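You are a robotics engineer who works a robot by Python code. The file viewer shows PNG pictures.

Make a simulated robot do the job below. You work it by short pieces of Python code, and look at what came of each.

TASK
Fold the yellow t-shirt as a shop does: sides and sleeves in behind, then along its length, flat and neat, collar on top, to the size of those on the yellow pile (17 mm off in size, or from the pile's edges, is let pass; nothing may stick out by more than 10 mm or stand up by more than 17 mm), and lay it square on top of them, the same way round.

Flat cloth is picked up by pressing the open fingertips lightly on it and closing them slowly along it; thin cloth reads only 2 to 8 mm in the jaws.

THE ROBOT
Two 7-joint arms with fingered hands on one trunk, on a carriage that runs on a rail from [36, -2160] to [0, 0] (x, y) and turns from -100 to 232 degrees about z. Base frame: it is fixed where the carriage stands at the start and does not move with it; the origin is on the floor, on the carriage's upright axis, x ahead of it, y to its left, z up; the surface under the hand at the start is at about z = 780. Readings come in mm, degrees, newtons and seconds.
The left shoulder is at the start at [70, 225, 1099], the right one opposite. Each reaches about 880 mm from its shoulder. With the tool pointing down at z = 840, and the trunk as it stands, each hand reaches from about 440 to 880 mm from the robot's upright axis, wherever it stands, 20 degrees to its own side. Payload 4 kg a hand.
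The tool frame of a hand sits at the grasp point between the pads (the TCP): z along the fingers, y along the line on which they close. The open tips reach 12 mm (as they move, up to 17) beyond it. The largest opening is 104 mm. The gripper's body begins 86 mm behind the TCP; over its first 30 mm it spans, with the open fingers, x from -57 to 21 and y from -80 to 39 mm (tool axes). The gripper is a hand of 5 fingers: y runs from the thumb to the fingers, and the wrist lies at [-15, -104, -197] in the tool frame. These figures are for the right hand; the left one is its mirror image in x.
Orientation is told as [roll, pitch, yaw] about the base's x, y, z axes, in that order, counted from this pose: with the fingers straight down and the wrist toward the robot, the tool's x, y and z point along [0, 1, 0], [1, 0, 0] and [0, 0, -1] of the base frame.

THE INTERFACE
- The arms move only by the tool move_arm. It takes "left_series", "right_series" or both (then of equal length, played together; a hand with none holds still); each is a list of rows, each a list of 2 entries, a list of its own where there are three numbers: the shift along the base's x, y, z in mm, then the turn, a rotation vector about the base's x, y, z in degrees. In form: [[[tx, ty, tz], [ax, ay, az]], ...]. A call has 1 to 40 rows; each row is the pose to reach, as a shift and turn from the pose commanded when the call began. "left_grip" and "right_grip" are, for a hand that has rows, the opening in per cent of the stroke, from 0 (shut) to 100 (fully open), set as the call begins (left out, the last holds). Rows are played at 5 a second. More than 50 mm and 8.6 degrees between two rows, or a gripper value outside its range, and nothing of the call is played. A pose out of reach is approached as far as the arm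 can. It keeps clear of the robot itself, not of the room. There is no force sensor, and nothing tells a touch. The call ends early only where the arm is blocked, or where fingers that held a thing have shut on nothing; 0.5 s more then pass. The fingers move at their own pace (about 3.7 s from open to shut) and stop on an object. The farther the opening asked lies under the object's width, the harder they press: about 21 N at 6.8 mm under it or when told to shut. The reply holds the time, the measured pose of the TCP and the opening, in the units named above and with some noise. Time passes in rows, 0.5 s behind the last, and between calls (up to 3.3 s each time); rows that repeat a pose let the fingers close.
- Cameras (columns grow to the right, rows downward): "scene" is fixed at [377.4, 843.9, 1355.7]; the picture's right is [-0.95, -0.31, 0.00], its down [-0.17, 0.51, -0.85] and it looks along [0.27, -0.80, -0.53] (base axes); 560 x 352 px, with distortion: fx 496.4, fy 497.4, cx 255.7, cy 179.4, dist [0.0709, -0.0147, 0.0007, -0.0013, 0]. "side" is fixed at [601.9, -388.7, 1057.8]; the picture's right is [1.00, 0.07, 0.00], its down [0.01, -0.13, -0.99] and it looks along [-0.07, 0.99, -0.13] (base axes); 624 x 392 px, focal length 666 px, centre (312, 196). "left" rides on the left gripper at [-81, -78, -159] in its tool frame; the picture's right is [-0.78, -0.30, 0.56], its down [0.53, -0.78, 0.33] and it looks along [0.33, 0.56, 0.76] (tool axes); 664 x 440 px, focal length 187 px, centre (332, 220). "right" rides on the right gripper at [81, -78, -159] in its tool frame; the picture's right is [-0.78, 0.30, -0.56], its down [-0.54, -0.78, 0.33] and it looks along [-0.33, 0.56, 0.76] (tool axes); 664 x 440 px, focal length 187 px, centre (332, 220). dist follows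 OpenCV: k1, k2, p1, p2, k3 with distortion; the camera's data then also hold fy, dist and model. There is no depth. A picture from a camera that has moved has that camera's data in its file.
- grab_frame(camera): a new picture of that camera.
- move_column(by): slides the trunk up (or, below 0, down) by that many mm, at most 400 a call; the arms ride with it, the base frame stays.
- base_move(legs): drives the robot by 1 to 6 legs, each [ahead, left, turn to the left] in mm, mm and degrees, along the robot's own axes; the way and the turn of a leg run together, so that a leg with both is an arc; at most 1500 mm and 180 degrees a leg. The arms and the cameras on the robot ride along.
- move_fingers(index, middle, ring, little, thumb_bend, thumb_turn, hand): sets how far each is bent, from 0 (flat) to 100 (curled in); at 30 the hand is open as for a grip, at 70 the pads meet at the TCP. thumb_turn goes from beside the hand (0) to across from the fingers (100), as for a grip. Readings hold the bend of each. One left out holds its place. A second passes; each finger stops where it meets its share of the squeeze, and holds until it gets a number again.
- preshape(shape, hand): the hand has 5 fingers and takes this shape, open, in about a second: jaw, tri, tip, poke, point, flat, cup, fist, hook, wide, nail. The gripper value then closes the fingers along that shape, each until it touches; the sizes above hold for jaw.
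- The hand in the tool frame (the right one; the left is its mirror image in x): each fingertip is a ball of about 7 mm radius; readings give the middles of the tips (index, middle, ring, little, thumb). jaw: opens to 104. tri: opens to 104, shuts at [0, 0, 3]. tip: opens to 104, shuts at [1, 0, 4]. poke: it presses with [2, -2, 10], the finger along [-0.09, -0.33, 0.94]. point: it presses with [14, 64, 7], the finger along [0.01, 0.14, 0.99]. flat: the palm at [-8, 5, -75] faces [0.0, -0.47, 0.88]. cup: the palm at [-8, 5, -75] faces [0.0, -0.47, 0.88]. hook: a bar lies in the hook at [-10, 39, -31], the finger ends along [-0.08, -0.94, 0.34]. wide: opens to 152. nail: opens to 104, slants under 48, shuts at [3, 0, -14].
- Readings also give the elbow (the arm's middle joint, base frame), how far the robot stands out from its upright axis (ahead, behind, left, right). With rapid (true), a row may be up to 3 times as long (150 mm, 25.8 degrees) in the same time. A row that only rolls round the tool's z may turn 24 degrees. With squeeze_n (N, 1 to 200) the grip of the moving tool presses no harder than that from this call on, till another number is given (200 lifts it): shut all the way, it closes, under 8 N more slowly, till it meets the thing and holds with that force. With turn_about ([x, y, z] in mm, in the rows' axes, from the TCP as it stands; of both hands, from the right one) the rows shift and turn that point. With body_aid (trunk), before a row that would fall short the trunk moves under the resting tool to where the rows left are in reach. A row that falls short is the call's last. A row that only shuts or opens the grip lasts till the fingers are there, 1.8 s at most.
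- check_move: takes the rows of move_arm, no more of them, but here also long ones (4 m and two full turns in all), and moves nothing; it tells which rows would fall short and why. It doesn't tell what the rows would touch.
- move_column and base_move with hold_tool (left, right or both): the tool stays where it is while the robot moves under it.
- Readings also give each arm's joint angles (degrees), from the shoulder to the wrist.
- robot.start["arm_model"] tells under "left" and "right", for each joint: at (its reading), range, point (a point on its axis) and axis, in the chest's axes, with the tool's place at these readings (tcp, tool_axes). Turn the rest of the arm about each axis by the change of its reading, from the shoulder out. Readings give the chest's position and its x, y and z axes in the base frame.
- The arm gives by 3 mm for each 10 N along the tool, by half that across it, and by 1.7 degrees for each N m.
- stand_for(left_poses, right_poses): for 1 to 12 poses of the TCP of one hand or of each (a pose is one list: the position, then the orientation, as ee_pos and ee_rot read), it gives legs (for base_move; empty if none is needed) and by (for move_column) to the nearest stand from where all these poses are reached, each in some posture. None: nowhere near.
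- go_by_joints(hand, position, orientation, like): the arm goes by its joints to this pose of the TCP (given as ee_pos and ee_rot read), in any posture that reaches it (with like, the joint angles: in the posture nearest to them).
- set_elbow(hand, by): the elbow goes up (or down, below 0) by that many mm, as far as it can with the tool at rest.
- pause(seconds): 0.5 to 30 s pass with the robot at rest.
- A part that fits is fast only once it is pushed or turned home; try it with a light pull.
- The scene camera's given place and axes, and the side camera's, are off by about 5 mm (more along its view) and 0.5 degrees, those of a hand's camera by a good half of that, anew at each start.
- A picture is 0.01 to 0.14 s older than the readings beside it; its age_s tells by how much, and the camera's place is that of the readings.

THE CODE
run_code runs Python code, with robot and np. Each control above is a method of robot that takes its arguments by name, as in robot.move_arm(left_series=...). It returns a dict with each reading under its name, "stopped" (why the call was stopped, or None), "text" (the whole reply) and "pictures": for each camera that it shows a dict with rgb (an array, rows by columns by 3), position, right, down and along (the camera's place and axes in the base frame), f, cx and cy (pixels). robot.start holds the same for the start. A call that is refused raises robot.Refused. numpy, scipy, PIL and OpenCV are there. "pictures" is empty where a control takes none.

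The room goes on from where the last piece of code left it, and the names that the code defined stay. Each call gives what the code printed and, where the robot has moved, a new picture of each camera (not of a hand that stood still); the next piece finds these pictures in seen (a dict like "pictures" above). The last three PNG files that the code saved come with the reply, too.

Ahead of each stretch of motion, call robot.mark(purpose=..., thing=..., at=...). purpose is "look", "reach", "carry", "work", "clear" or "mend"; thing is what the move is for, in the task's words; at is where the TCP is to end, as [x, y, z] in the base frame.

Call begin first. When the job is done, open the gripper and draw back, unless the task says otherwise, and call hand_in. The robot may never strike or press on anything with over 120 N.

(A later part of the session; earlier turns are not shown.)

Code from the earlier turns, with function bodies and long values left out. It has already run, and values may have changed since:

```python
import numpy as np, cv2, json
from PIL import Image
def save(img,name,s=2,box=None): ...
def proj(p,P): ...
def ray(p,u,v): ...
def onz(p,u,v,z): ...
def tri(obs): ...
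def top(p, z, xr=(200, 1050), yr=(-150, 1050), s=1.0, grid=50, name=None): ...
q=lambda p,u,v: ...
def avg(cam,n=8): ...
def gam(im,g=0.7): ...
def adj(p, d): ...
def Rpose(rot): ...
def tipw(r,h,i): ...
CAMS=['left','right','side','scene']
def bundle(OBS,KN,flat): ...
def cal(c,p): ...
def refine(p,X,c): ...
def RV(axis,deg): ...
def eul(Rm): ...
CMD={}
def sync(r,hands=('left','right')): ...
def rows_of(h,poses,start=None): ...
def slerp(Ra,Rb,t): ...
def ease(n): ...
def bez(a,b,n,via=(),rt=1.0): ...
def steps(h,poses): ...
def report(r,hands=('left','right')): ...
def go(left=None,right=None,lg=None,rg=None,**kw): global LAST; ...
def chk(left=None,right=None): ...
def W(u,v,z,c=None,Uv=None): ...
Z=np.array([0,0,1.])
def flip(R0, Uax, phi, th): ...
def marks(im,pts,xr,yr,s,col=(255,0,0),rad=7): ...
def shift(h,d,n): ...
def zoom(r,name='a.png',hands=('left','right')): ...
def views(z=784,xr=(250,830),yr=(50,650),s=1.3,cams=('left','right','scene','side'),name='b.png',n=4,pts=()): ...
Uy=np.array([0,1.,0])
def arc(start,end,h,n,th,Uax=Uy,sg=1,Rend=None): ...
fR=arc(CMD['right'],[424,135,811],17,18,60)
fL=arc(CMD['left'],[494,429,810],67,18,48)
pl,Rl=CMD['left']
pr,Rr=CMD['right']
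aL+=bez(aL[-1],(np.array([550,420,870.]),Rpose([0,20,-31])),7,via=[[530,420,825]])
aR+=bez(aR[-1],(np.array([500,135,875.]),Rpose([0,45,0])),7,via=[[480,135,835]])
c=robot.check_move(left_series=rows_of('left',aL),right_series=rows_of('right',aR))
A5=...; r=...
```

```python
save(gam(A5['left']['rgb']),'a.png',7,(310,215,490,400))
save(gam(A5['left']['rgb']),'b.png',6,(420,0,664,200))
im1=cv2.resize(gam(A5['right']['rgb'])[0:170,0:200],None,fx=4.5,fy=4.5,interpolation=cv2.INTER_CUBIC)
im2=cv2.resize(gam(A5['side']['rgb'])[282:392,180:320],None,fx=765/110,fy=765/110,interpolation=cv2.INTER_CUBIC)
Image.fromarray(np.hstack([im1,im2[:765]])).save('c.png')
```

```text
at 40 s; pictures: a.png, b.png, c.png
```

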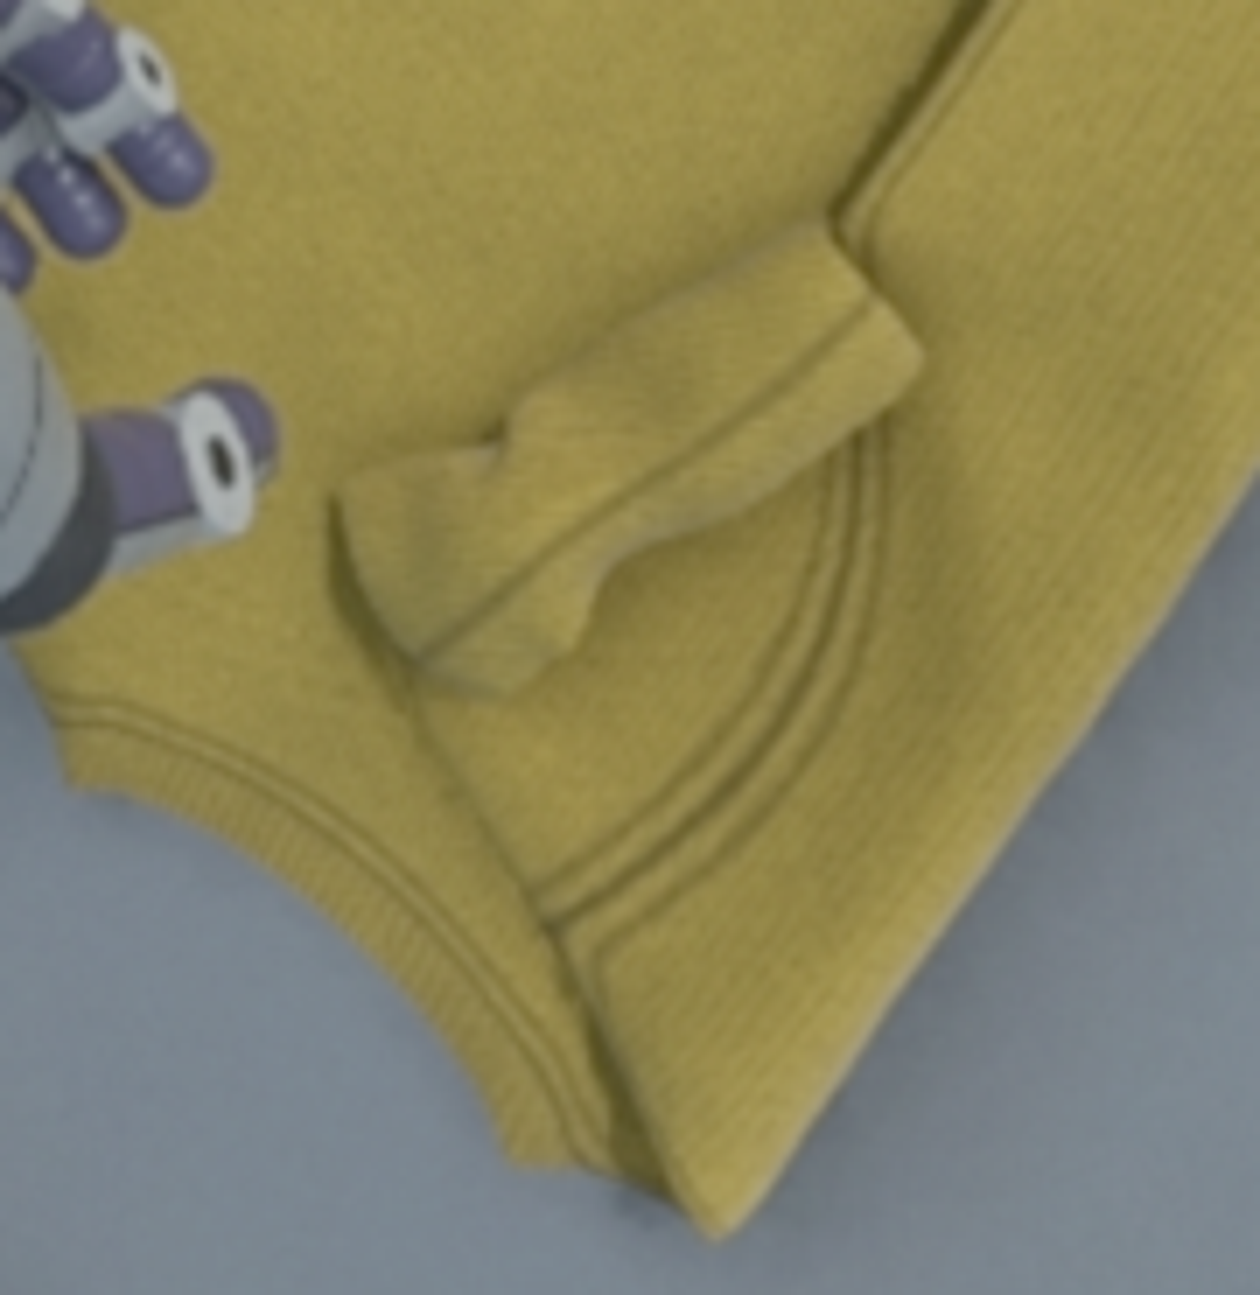

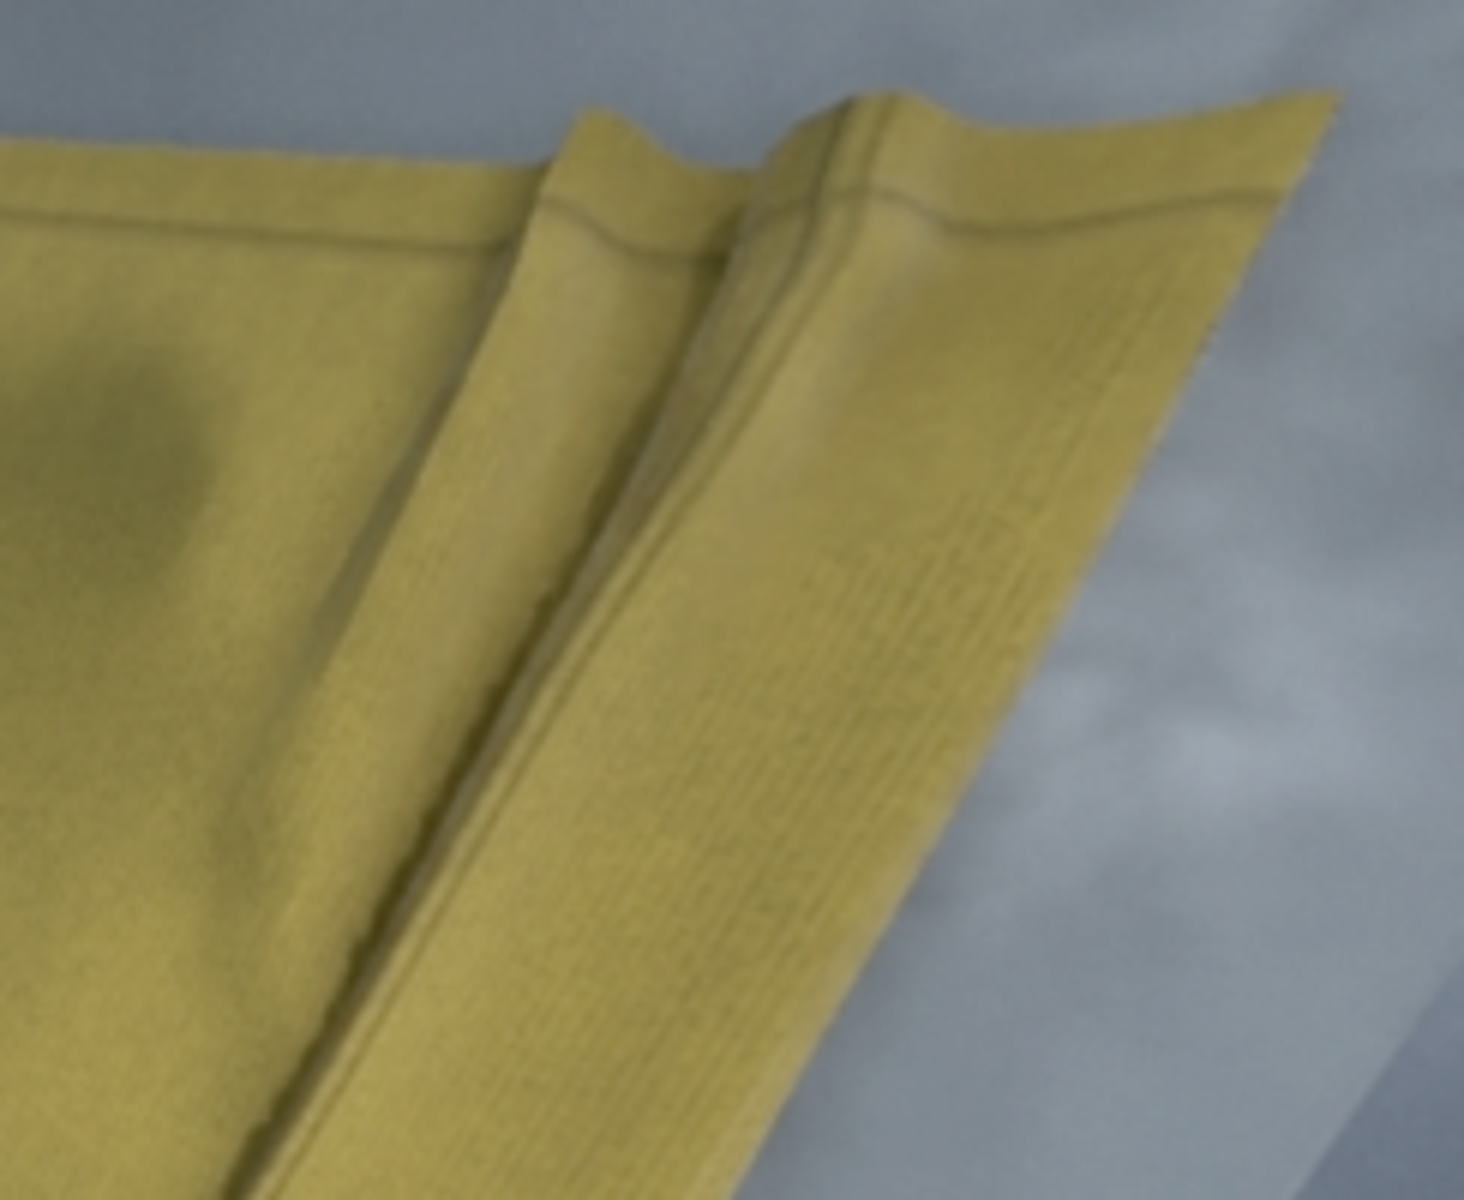

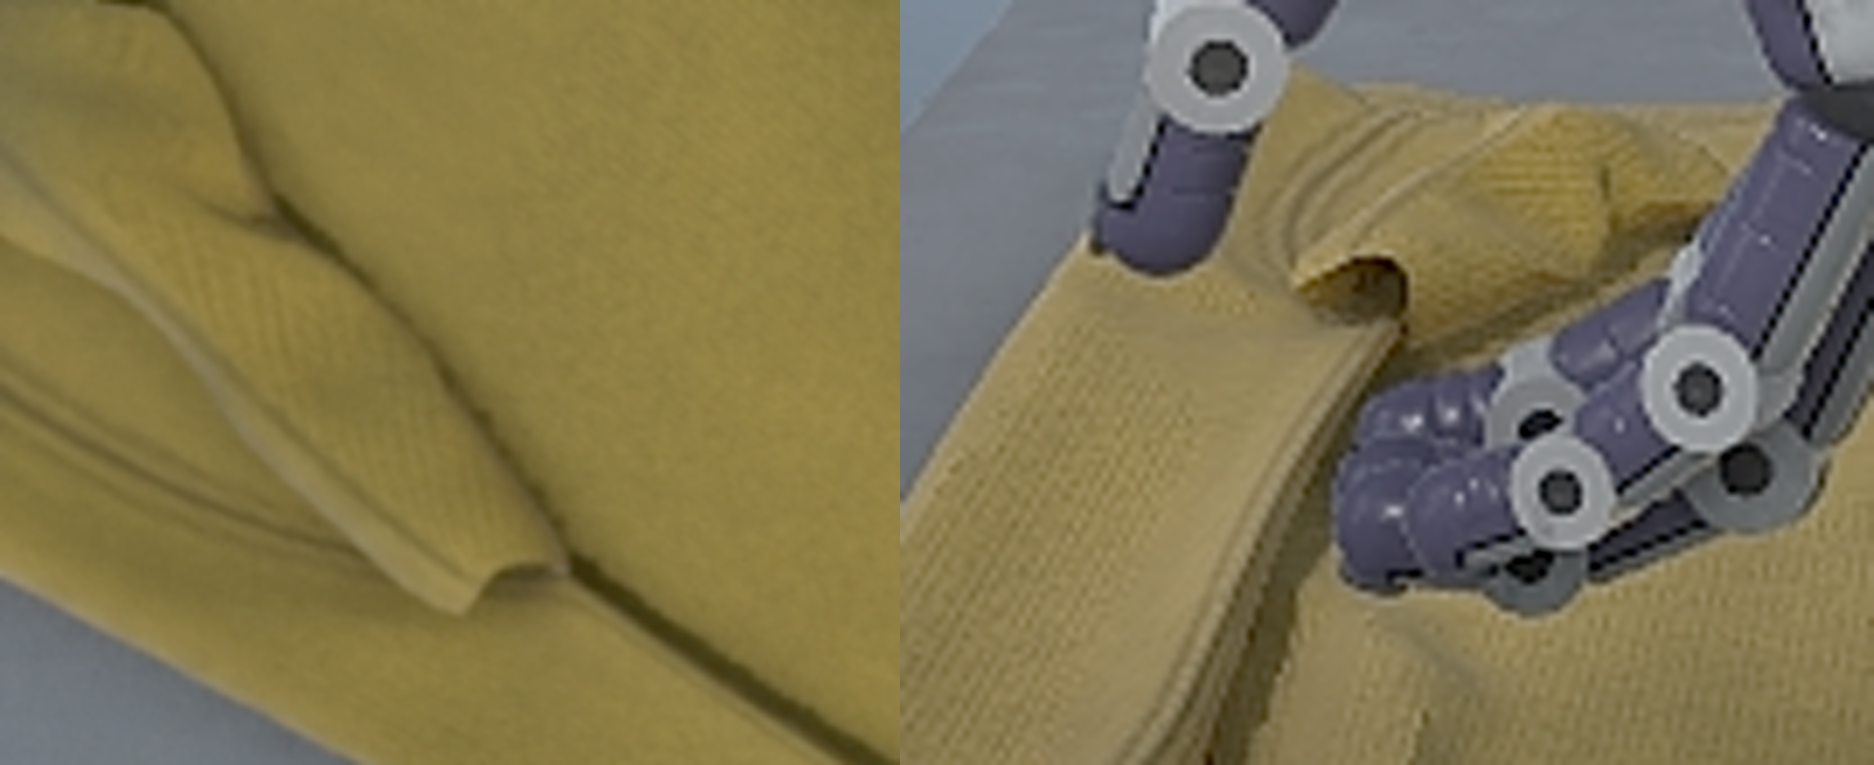

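```python
cL,cR,cD,cS=[cal(c,A5[c]) for c in CAMS]
print('cuff low corner',tri([(cL,441.7,265.7),(cR,102.7,136),(cD,236.5,323.4)]))
print('pit',tri([(cL,310+838/7,215+222/7),(cR,570/4.5,575/4.5),(cD,180+502/6.95,282+325/6.95)]))
print('notch',tri([(cL,310+497/7,215+447/7),(cR,275/4.5,215/4.5),(cD,180+705/6.95,282+190/6.95)]))
for nm,(u,v) in dict(edge_mid=(690,525),edge_top=(570,650),tip=(510,695),curl_top=(335,490),seam=(555,920),corner=(720,1243)).items():
    print(nm,[onz(cL,310+u/7,215+v/7,z).round(0) for z in (790,800,808)])
for nm,(u,v) in dict(ruck=(595,108),seam=(870,92),foldc=(1345,92)).items():
    print(nm,[onz(cL,420+u/6,v/6,z).round(0) for z in (784,790,795,800)])
sd=np.array([0.85,-0.527,0]); Rs=Rpose([0,0,58])
s0=np.array([440,463,803.]); s1=s0+sd*135
aL=bez(CMD['left'],(s0,Rs),14,via=[[440,463,880]],rt=.85)
aR=bez(CMD['right'],(np.array([478,142,794.]),Rpose([0,0,0])),14,via=[[478,142,860]],rt=.7)
print(steps('left',aL),steps('right',aR))
bL=bez(aL[-1],(s1,Rs),10)
c=chk(aL+bL,aR+aR[-1:]*10)
```

```text
cuff low corner (array([452.2779875 , 381.62941022, 795.47904094]), [array([ 1.2, -0.2]), array([-1.1, -1.3]), array([0.1, 0.3])])
pit (array([472.97882128, 368.81191742, 793.88508337]), [array([ 0.7, -0.2]), array([-0.3, -1.4]), array([-0.5,  0.1])])
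notch (array([502.81490244, 432.57901699, 797.24027003]), [array([ 1., -1.]), array([-5.5, -1.8]), array([1.2, 1. ])])
edge_mid [array([469., 430., 790.]), array([470., 427., 800.]), array([471., 424., 808.])]
edge_top [array([476., 462., 790.]), array([476., 458., 800.]), array([477., 455., 808.])]
tip [array([480., 476., 790.]), array([481., 471., 800.]), array([481., 468., 808.])]
curl_top [array([526., 462., 790.]), array([525., 458., 800.]), array([524., 455., 808.])]
seam [array([455., 507., 790.]), array([457., 501., 800.]), array([458., 496., 808.])]
corner [array([409., 535., 790.]), array([413., 528., 800.]), array([415., 523., 808.])]
ruck [array([511., 102., 784.]), array([510., 107., 790.]), array([510., 112., 795.]), array([510., 117., 800.])]
seam [array([473.,  98., 784.]), array([474., 104., 790.]), array([474., 109., 795.]), array([474., 114., 800.])]
foldc [array([418.,  97., 784.]), array([420., 103., 790.]), array([421., 108., 795.]), array([423., 113., 800.])]
(np.float64(14.3), np.float64(9.5)) (np.float64(8.6), np.float64(5.7))
every row is in reach
left fingertips at the last pose, as now bent (base frame): [[570.0, 406.0, 799.0], [556.0, 416.0, 799.0], [542.0, 423.0, 803.0], [530.0, 434.0, 816.0], [543.0, 374.0, 800.0]]
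right fingertips at the last pose, as now bent (base frame): [[498.0, 148.0, 790.0], [499.0, 131.0, 790.0], [499.0, 115.0, 794.0], [501.0, 100.0, 806.0], [457.0, 142.0, 791.0]]
at 40 s; pictures: scene, side
```

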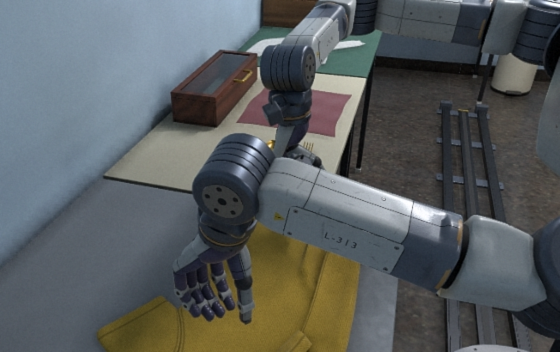

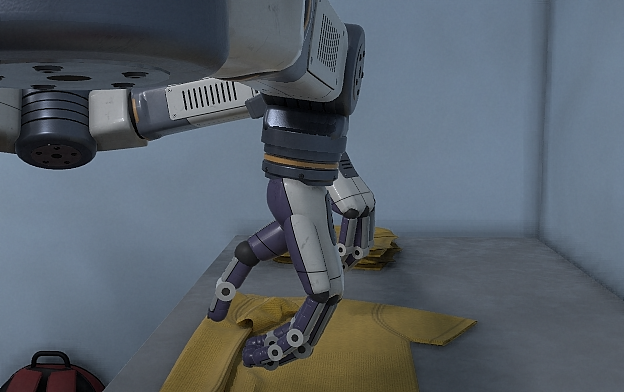

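```python
sd=np.array([0.88,-0.475,0]); Rs=Rpose([0,0,61])
s0=np.array([443,440,802.5])
aL=bez(CMD['left'],(s0,Rs),16,via=[[430,447,885]],rt=.9)
aR=bez(CMD['right'],(np.array([481,145,792.5]),Rpose([0,0,0])),16,via=[[481,145,865]],rt=.7)
print(steps('left',aL),steps('right',aR))
robot.mark(purpose='mend',thing='rolled cuff and ruck of the yellow t-shirt',at=[443,440,802.5])
r=go(aL,aR,lg=35,rg=81); zoom(r); A6=views()
```

```text
(np.float64(12.6), np.float64(8.1)) (np.float64(8.0), np.float64(5.0))
["left joints allow a turn about the tool's z of: [230.0, -100.0]", "right joints allow a turn about the tool's z of: [260.0, -80.0]"]
t 44.0 stopped None chest z 1098.5
left [441.8 440.7 802.6] [-0.1, 0.0, 61.0] err [-1.2  0.7  0.1] [-0.  -0.1  0. ] open 33.6 bend [56.0, 56.0, 56.0, 56.0, 57.0, 100.0]
   tips [[458.9, 459.8, 798.5], [444.3, 468.3, 799.2], [432.0, 476.8, 802.6], [428.7, 417.8, 798.8]] joints [54.4, 29.4, -59.4, 99.3, 23.0, -100.8, 80.5] elbow [94.0, 488.0, 929.0]
right [480.5 145.5 793.7] [0.2, 0.2, 0.1] err [-0.5  0.5  1.2] [0.2 0.2 0.1] open 83.5 bend [38.0, 38.0, 38.0, 38.0, 39.0, 98.0]
   tips [[529.2, 151.2, 790.1], [529.5, 135.4, 789.9], [531.1, 118.4, 793.2], [430.3, 145.4, 791.1]] joints [93.7, 28.7, -114.4, 118.8, -129.4, 89.5, -53.2] elbow [512.0, -136.0, 1110.0]
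at 44 s; pictures: scene, right, left, side, a.png, b.png
```

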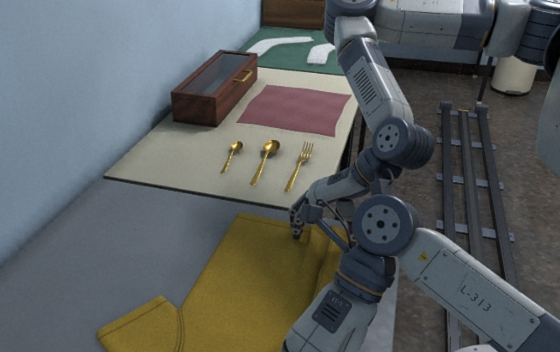

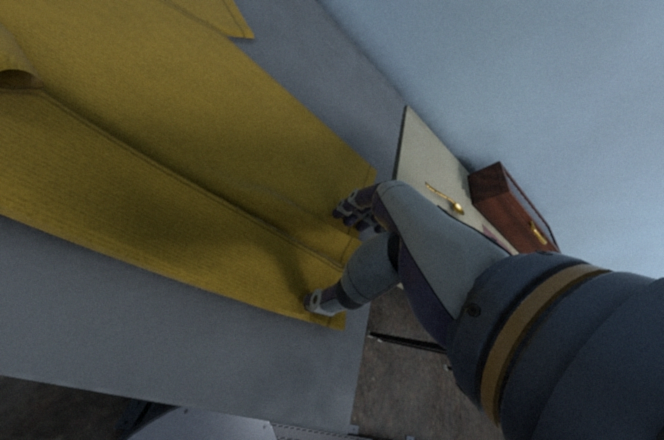

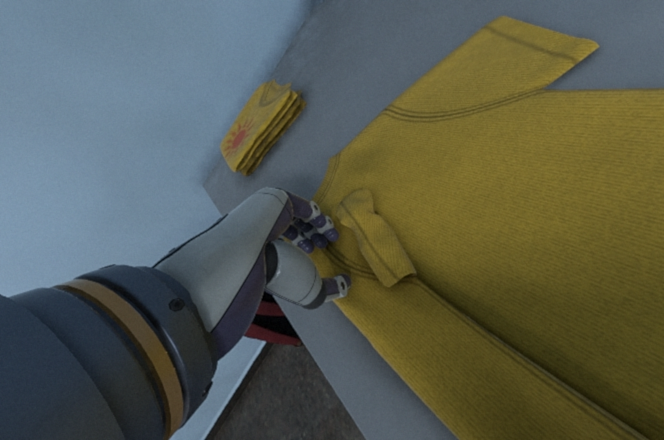

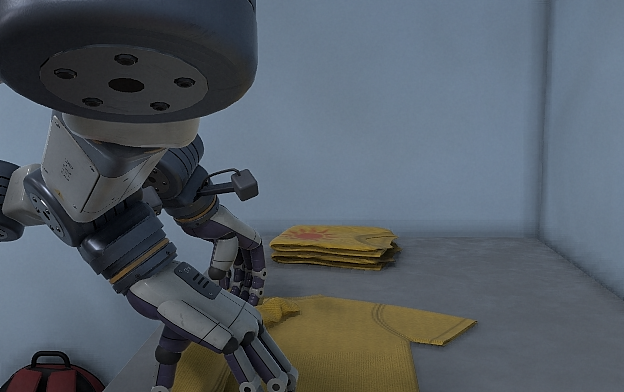

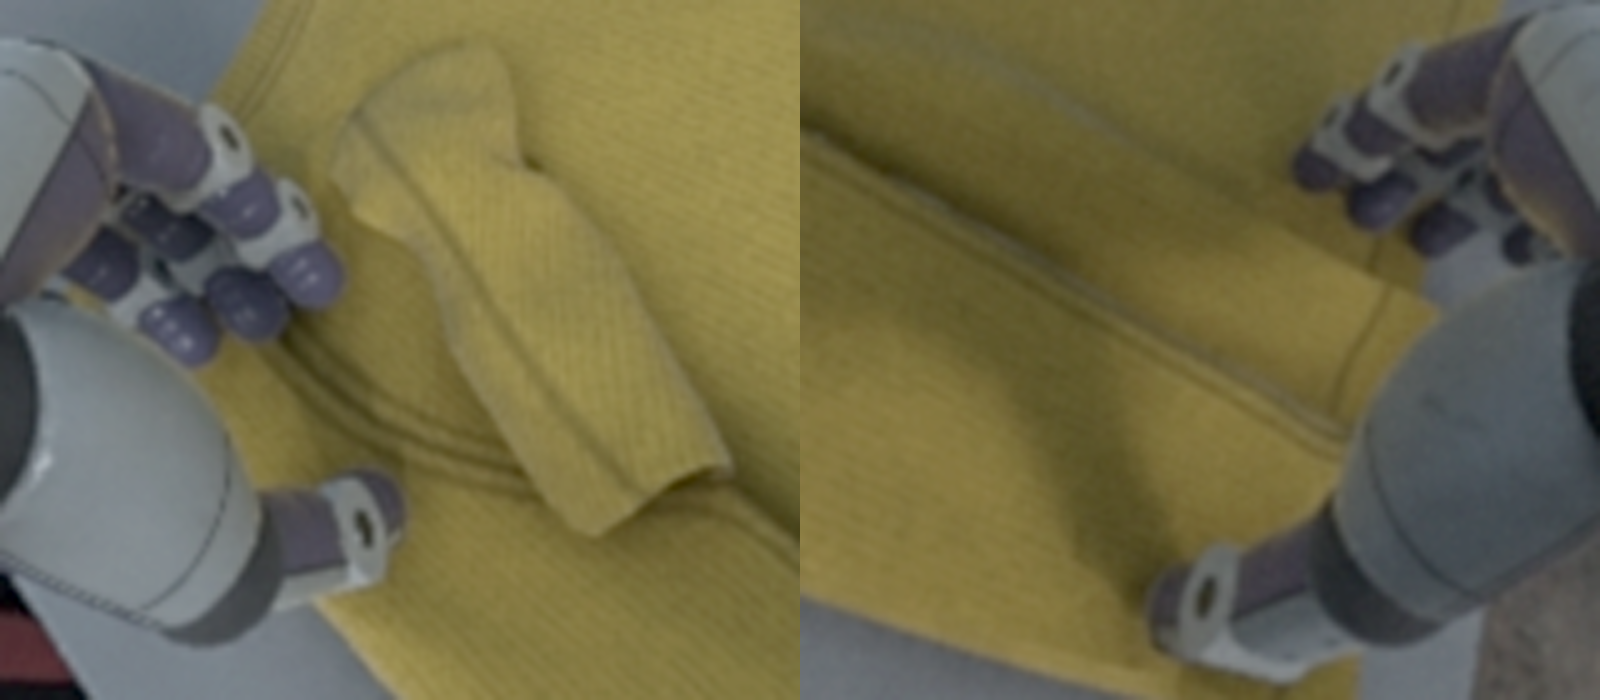

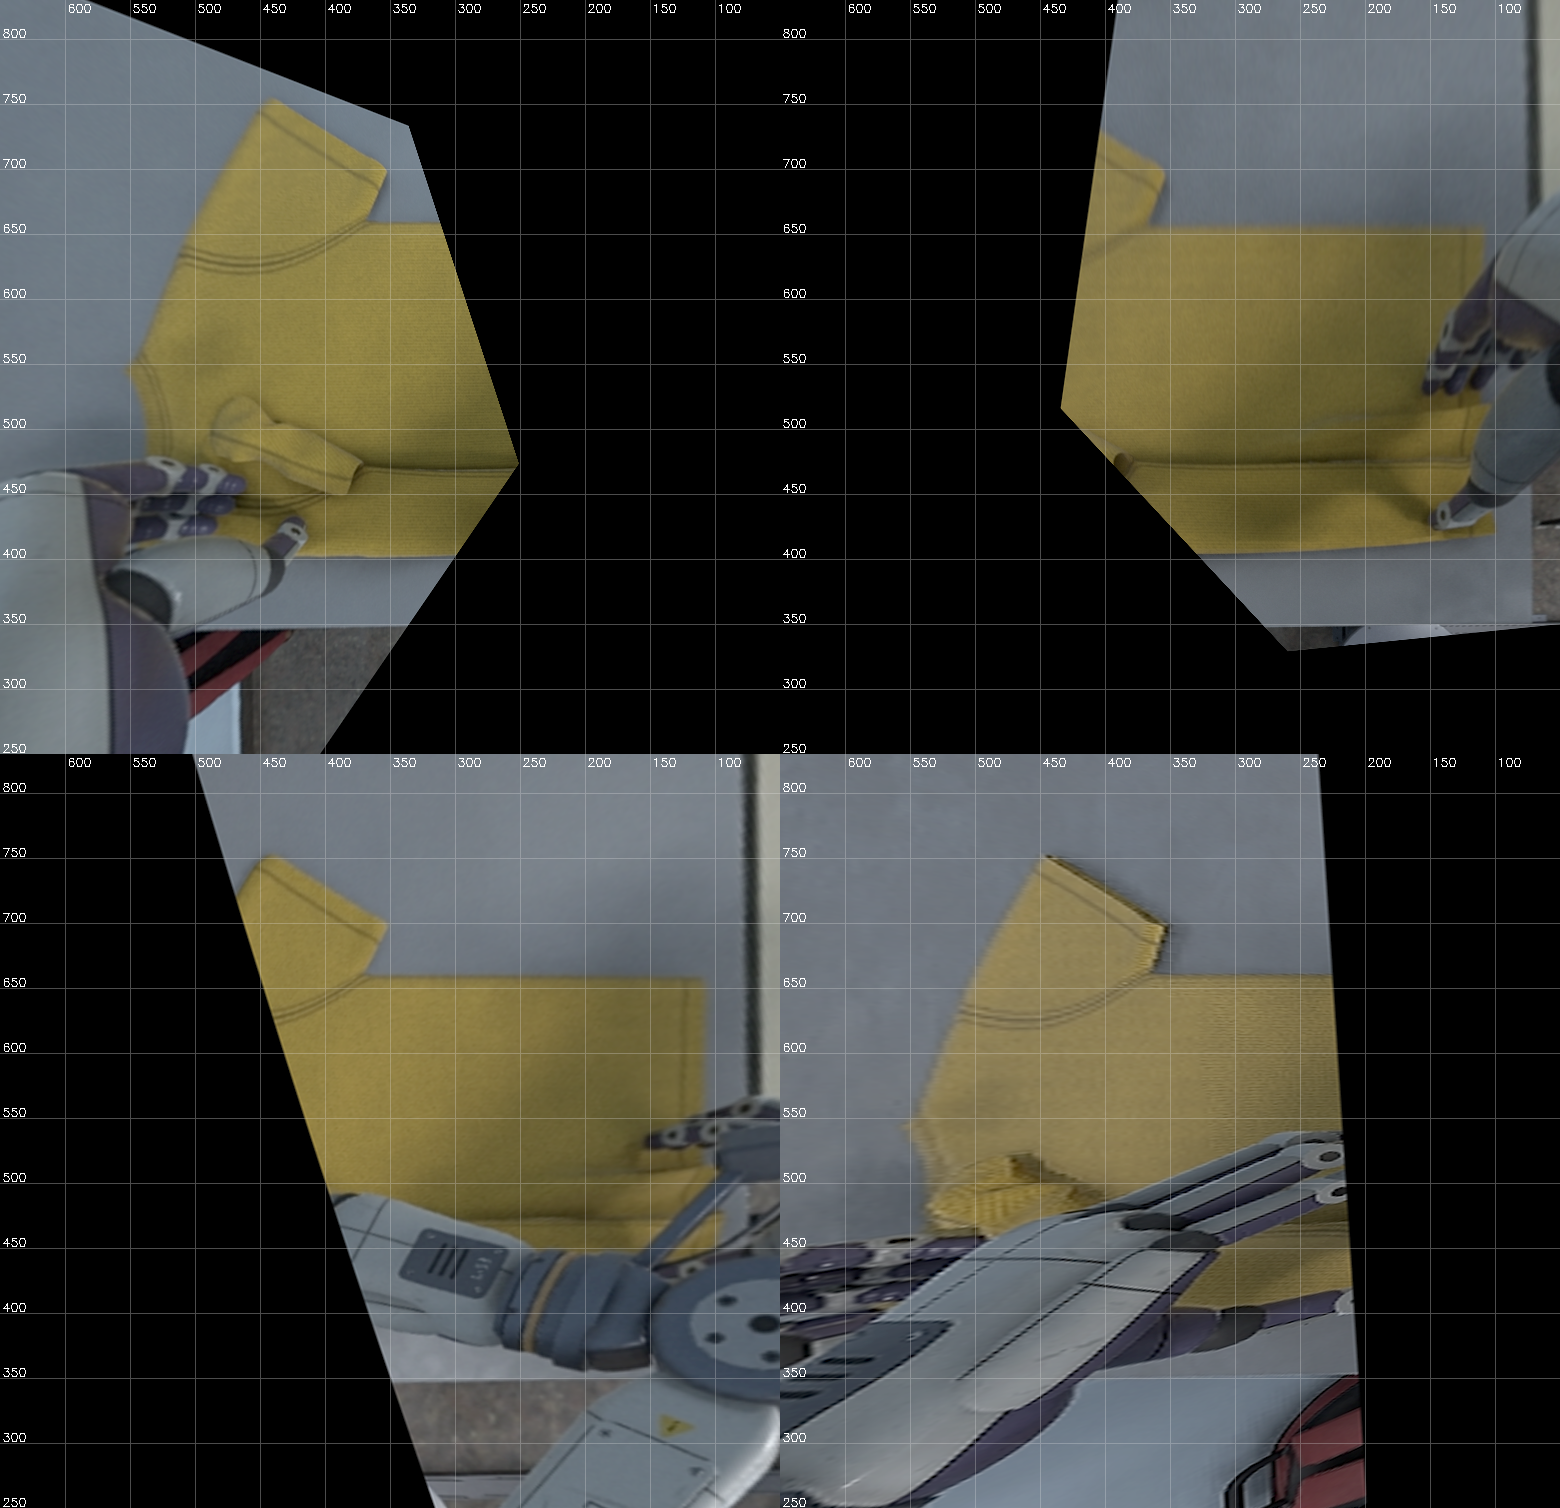

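```python
pr,Rr=CMD['right']
aR=[(pr+[-2,0,-1],Rr),(pr+[-5,0,-1],Rr)]+[(pr+[-7,0,-1],Rr)]*5
aL=bez(CMD['left'],(s0+sd*62+[0,0,-1],Rs),7)
robot.mark(purpose='mend',thing='rolled cuff and ruck of the yellow t-shirt',at=[float(x) for x in s0+sd*125])
r=go(aL,aR,rg=94); zoom(r); A7=views()
```

```text
["left joints allow a turn about the tool's z of: [160.0, -90.0]", "right joints allow a turn about the tool's z of: [260.0, -80.0]"]
t 45.9 stopped None chest z 1098.9
left [496.8 411.  801.2] [-0.1, 0.0, 61.0] err [-0.8  0.4 -0.3] [-0.  -0.1  0. ] open 33.6 bend [56.0, 56.0, 56.0, 56.0, 57.0, 100.0]
   tips [[513.9, 430.1, 797.1], [499.3, 438.6, 797.8], [487.0, 447.1, 801.2], [483.7, 388.1, 797.4]] joints [58.3, 19.6, -61.8, 87.7, 21.2, -99.2, 80.6] elbow [146.0, 455.0, 936.0]
right [473.2 145.9 793.1] [0.1, 0.0, 0.1] err [-0.8  0.9  1.6] [0.1 0.  0.1] open 90.4 bend [32.0, 33.0, 33.0, 35.0, 37.0, 97.0]
   tips [[529.7, 152.1, 790.0], [529.1, 135.8, 789.7], [529.0, 118.7, 793.4], [419.5, 147.3, 791.6]] joints [93.4, 27.9, -114.4, 119.5, -129.5, 90.5, -51.9] elbow [512.0, -131.0, 1109.0]
at 50 s; pictures: scene, right, left, side, a.png, b.png
```

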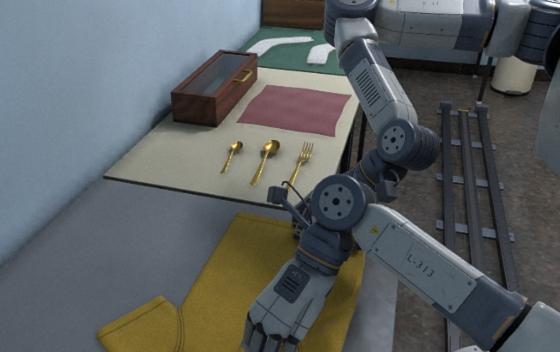

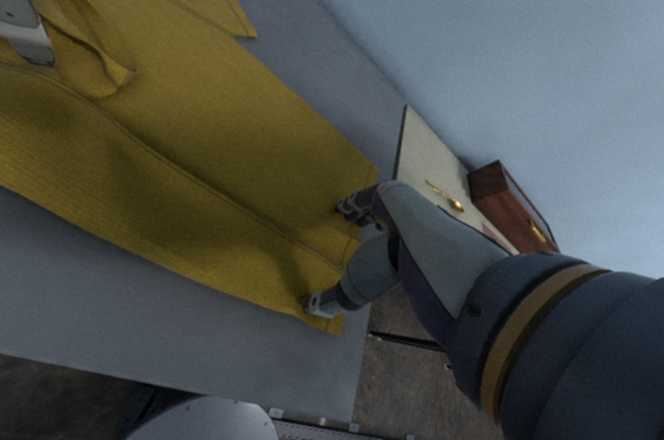

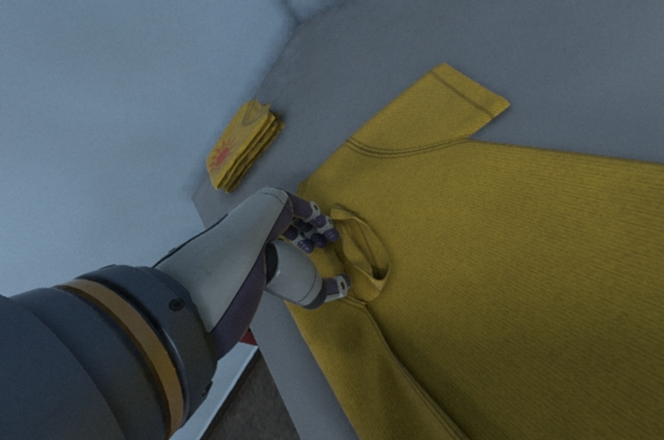

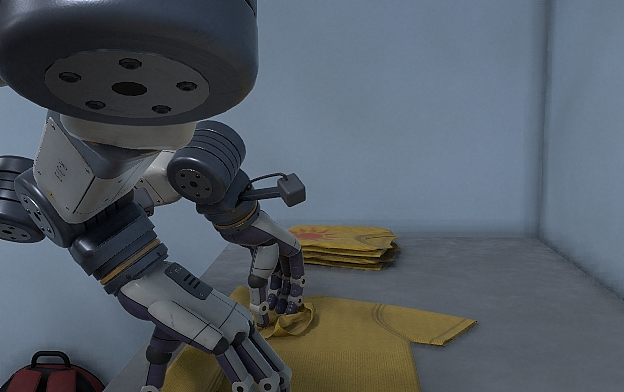

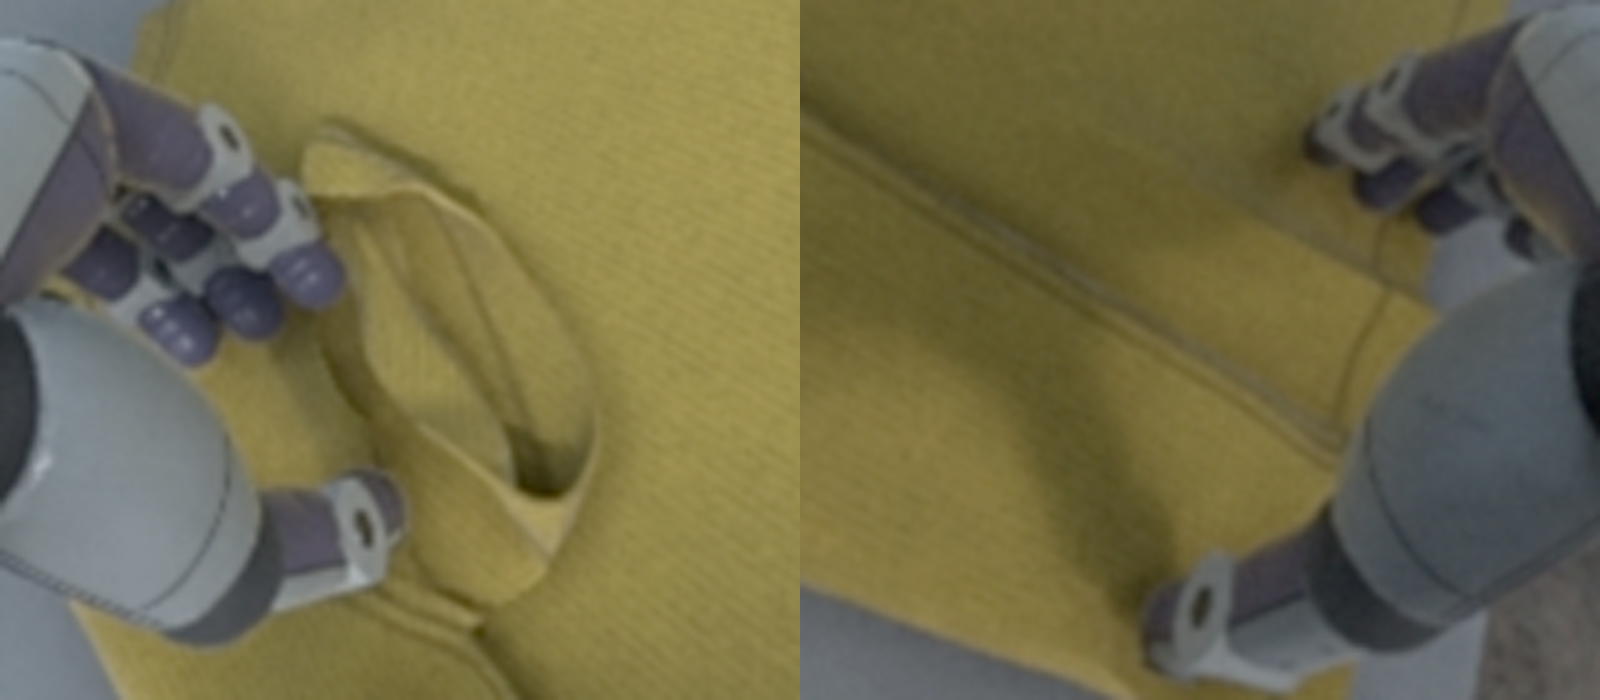

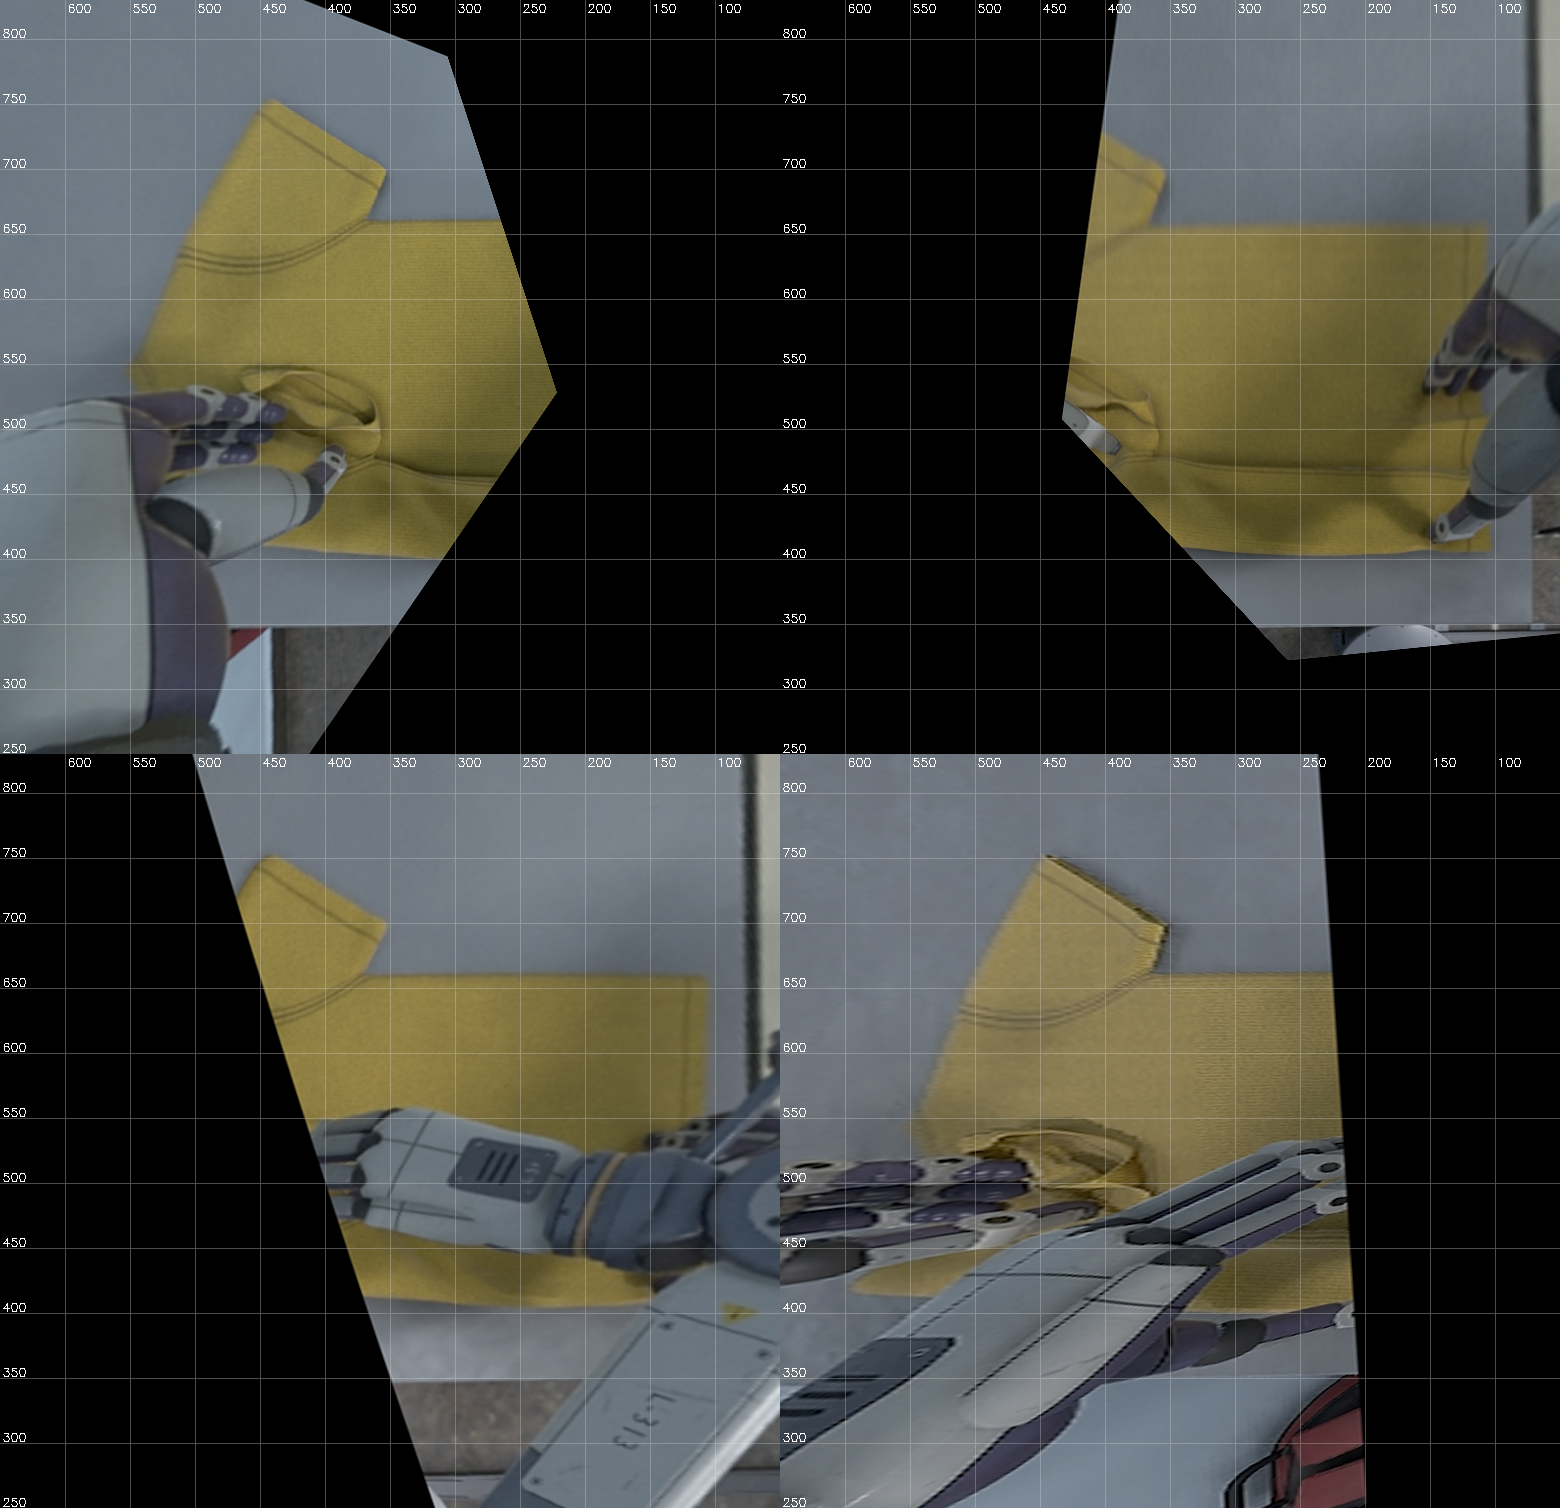

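```python
save(gam(A7['side']['rgb']),'a.png',9,(205,262,355,362))
save(gam(A7['left']['rgb']),'b.png',5,(250,130,480,380))
save(gam(A7['right']['rgb']),'c.png',6,(0,0,220,200))
```

```text
at 50 s; pictures: a.png, b.png, c.png
```

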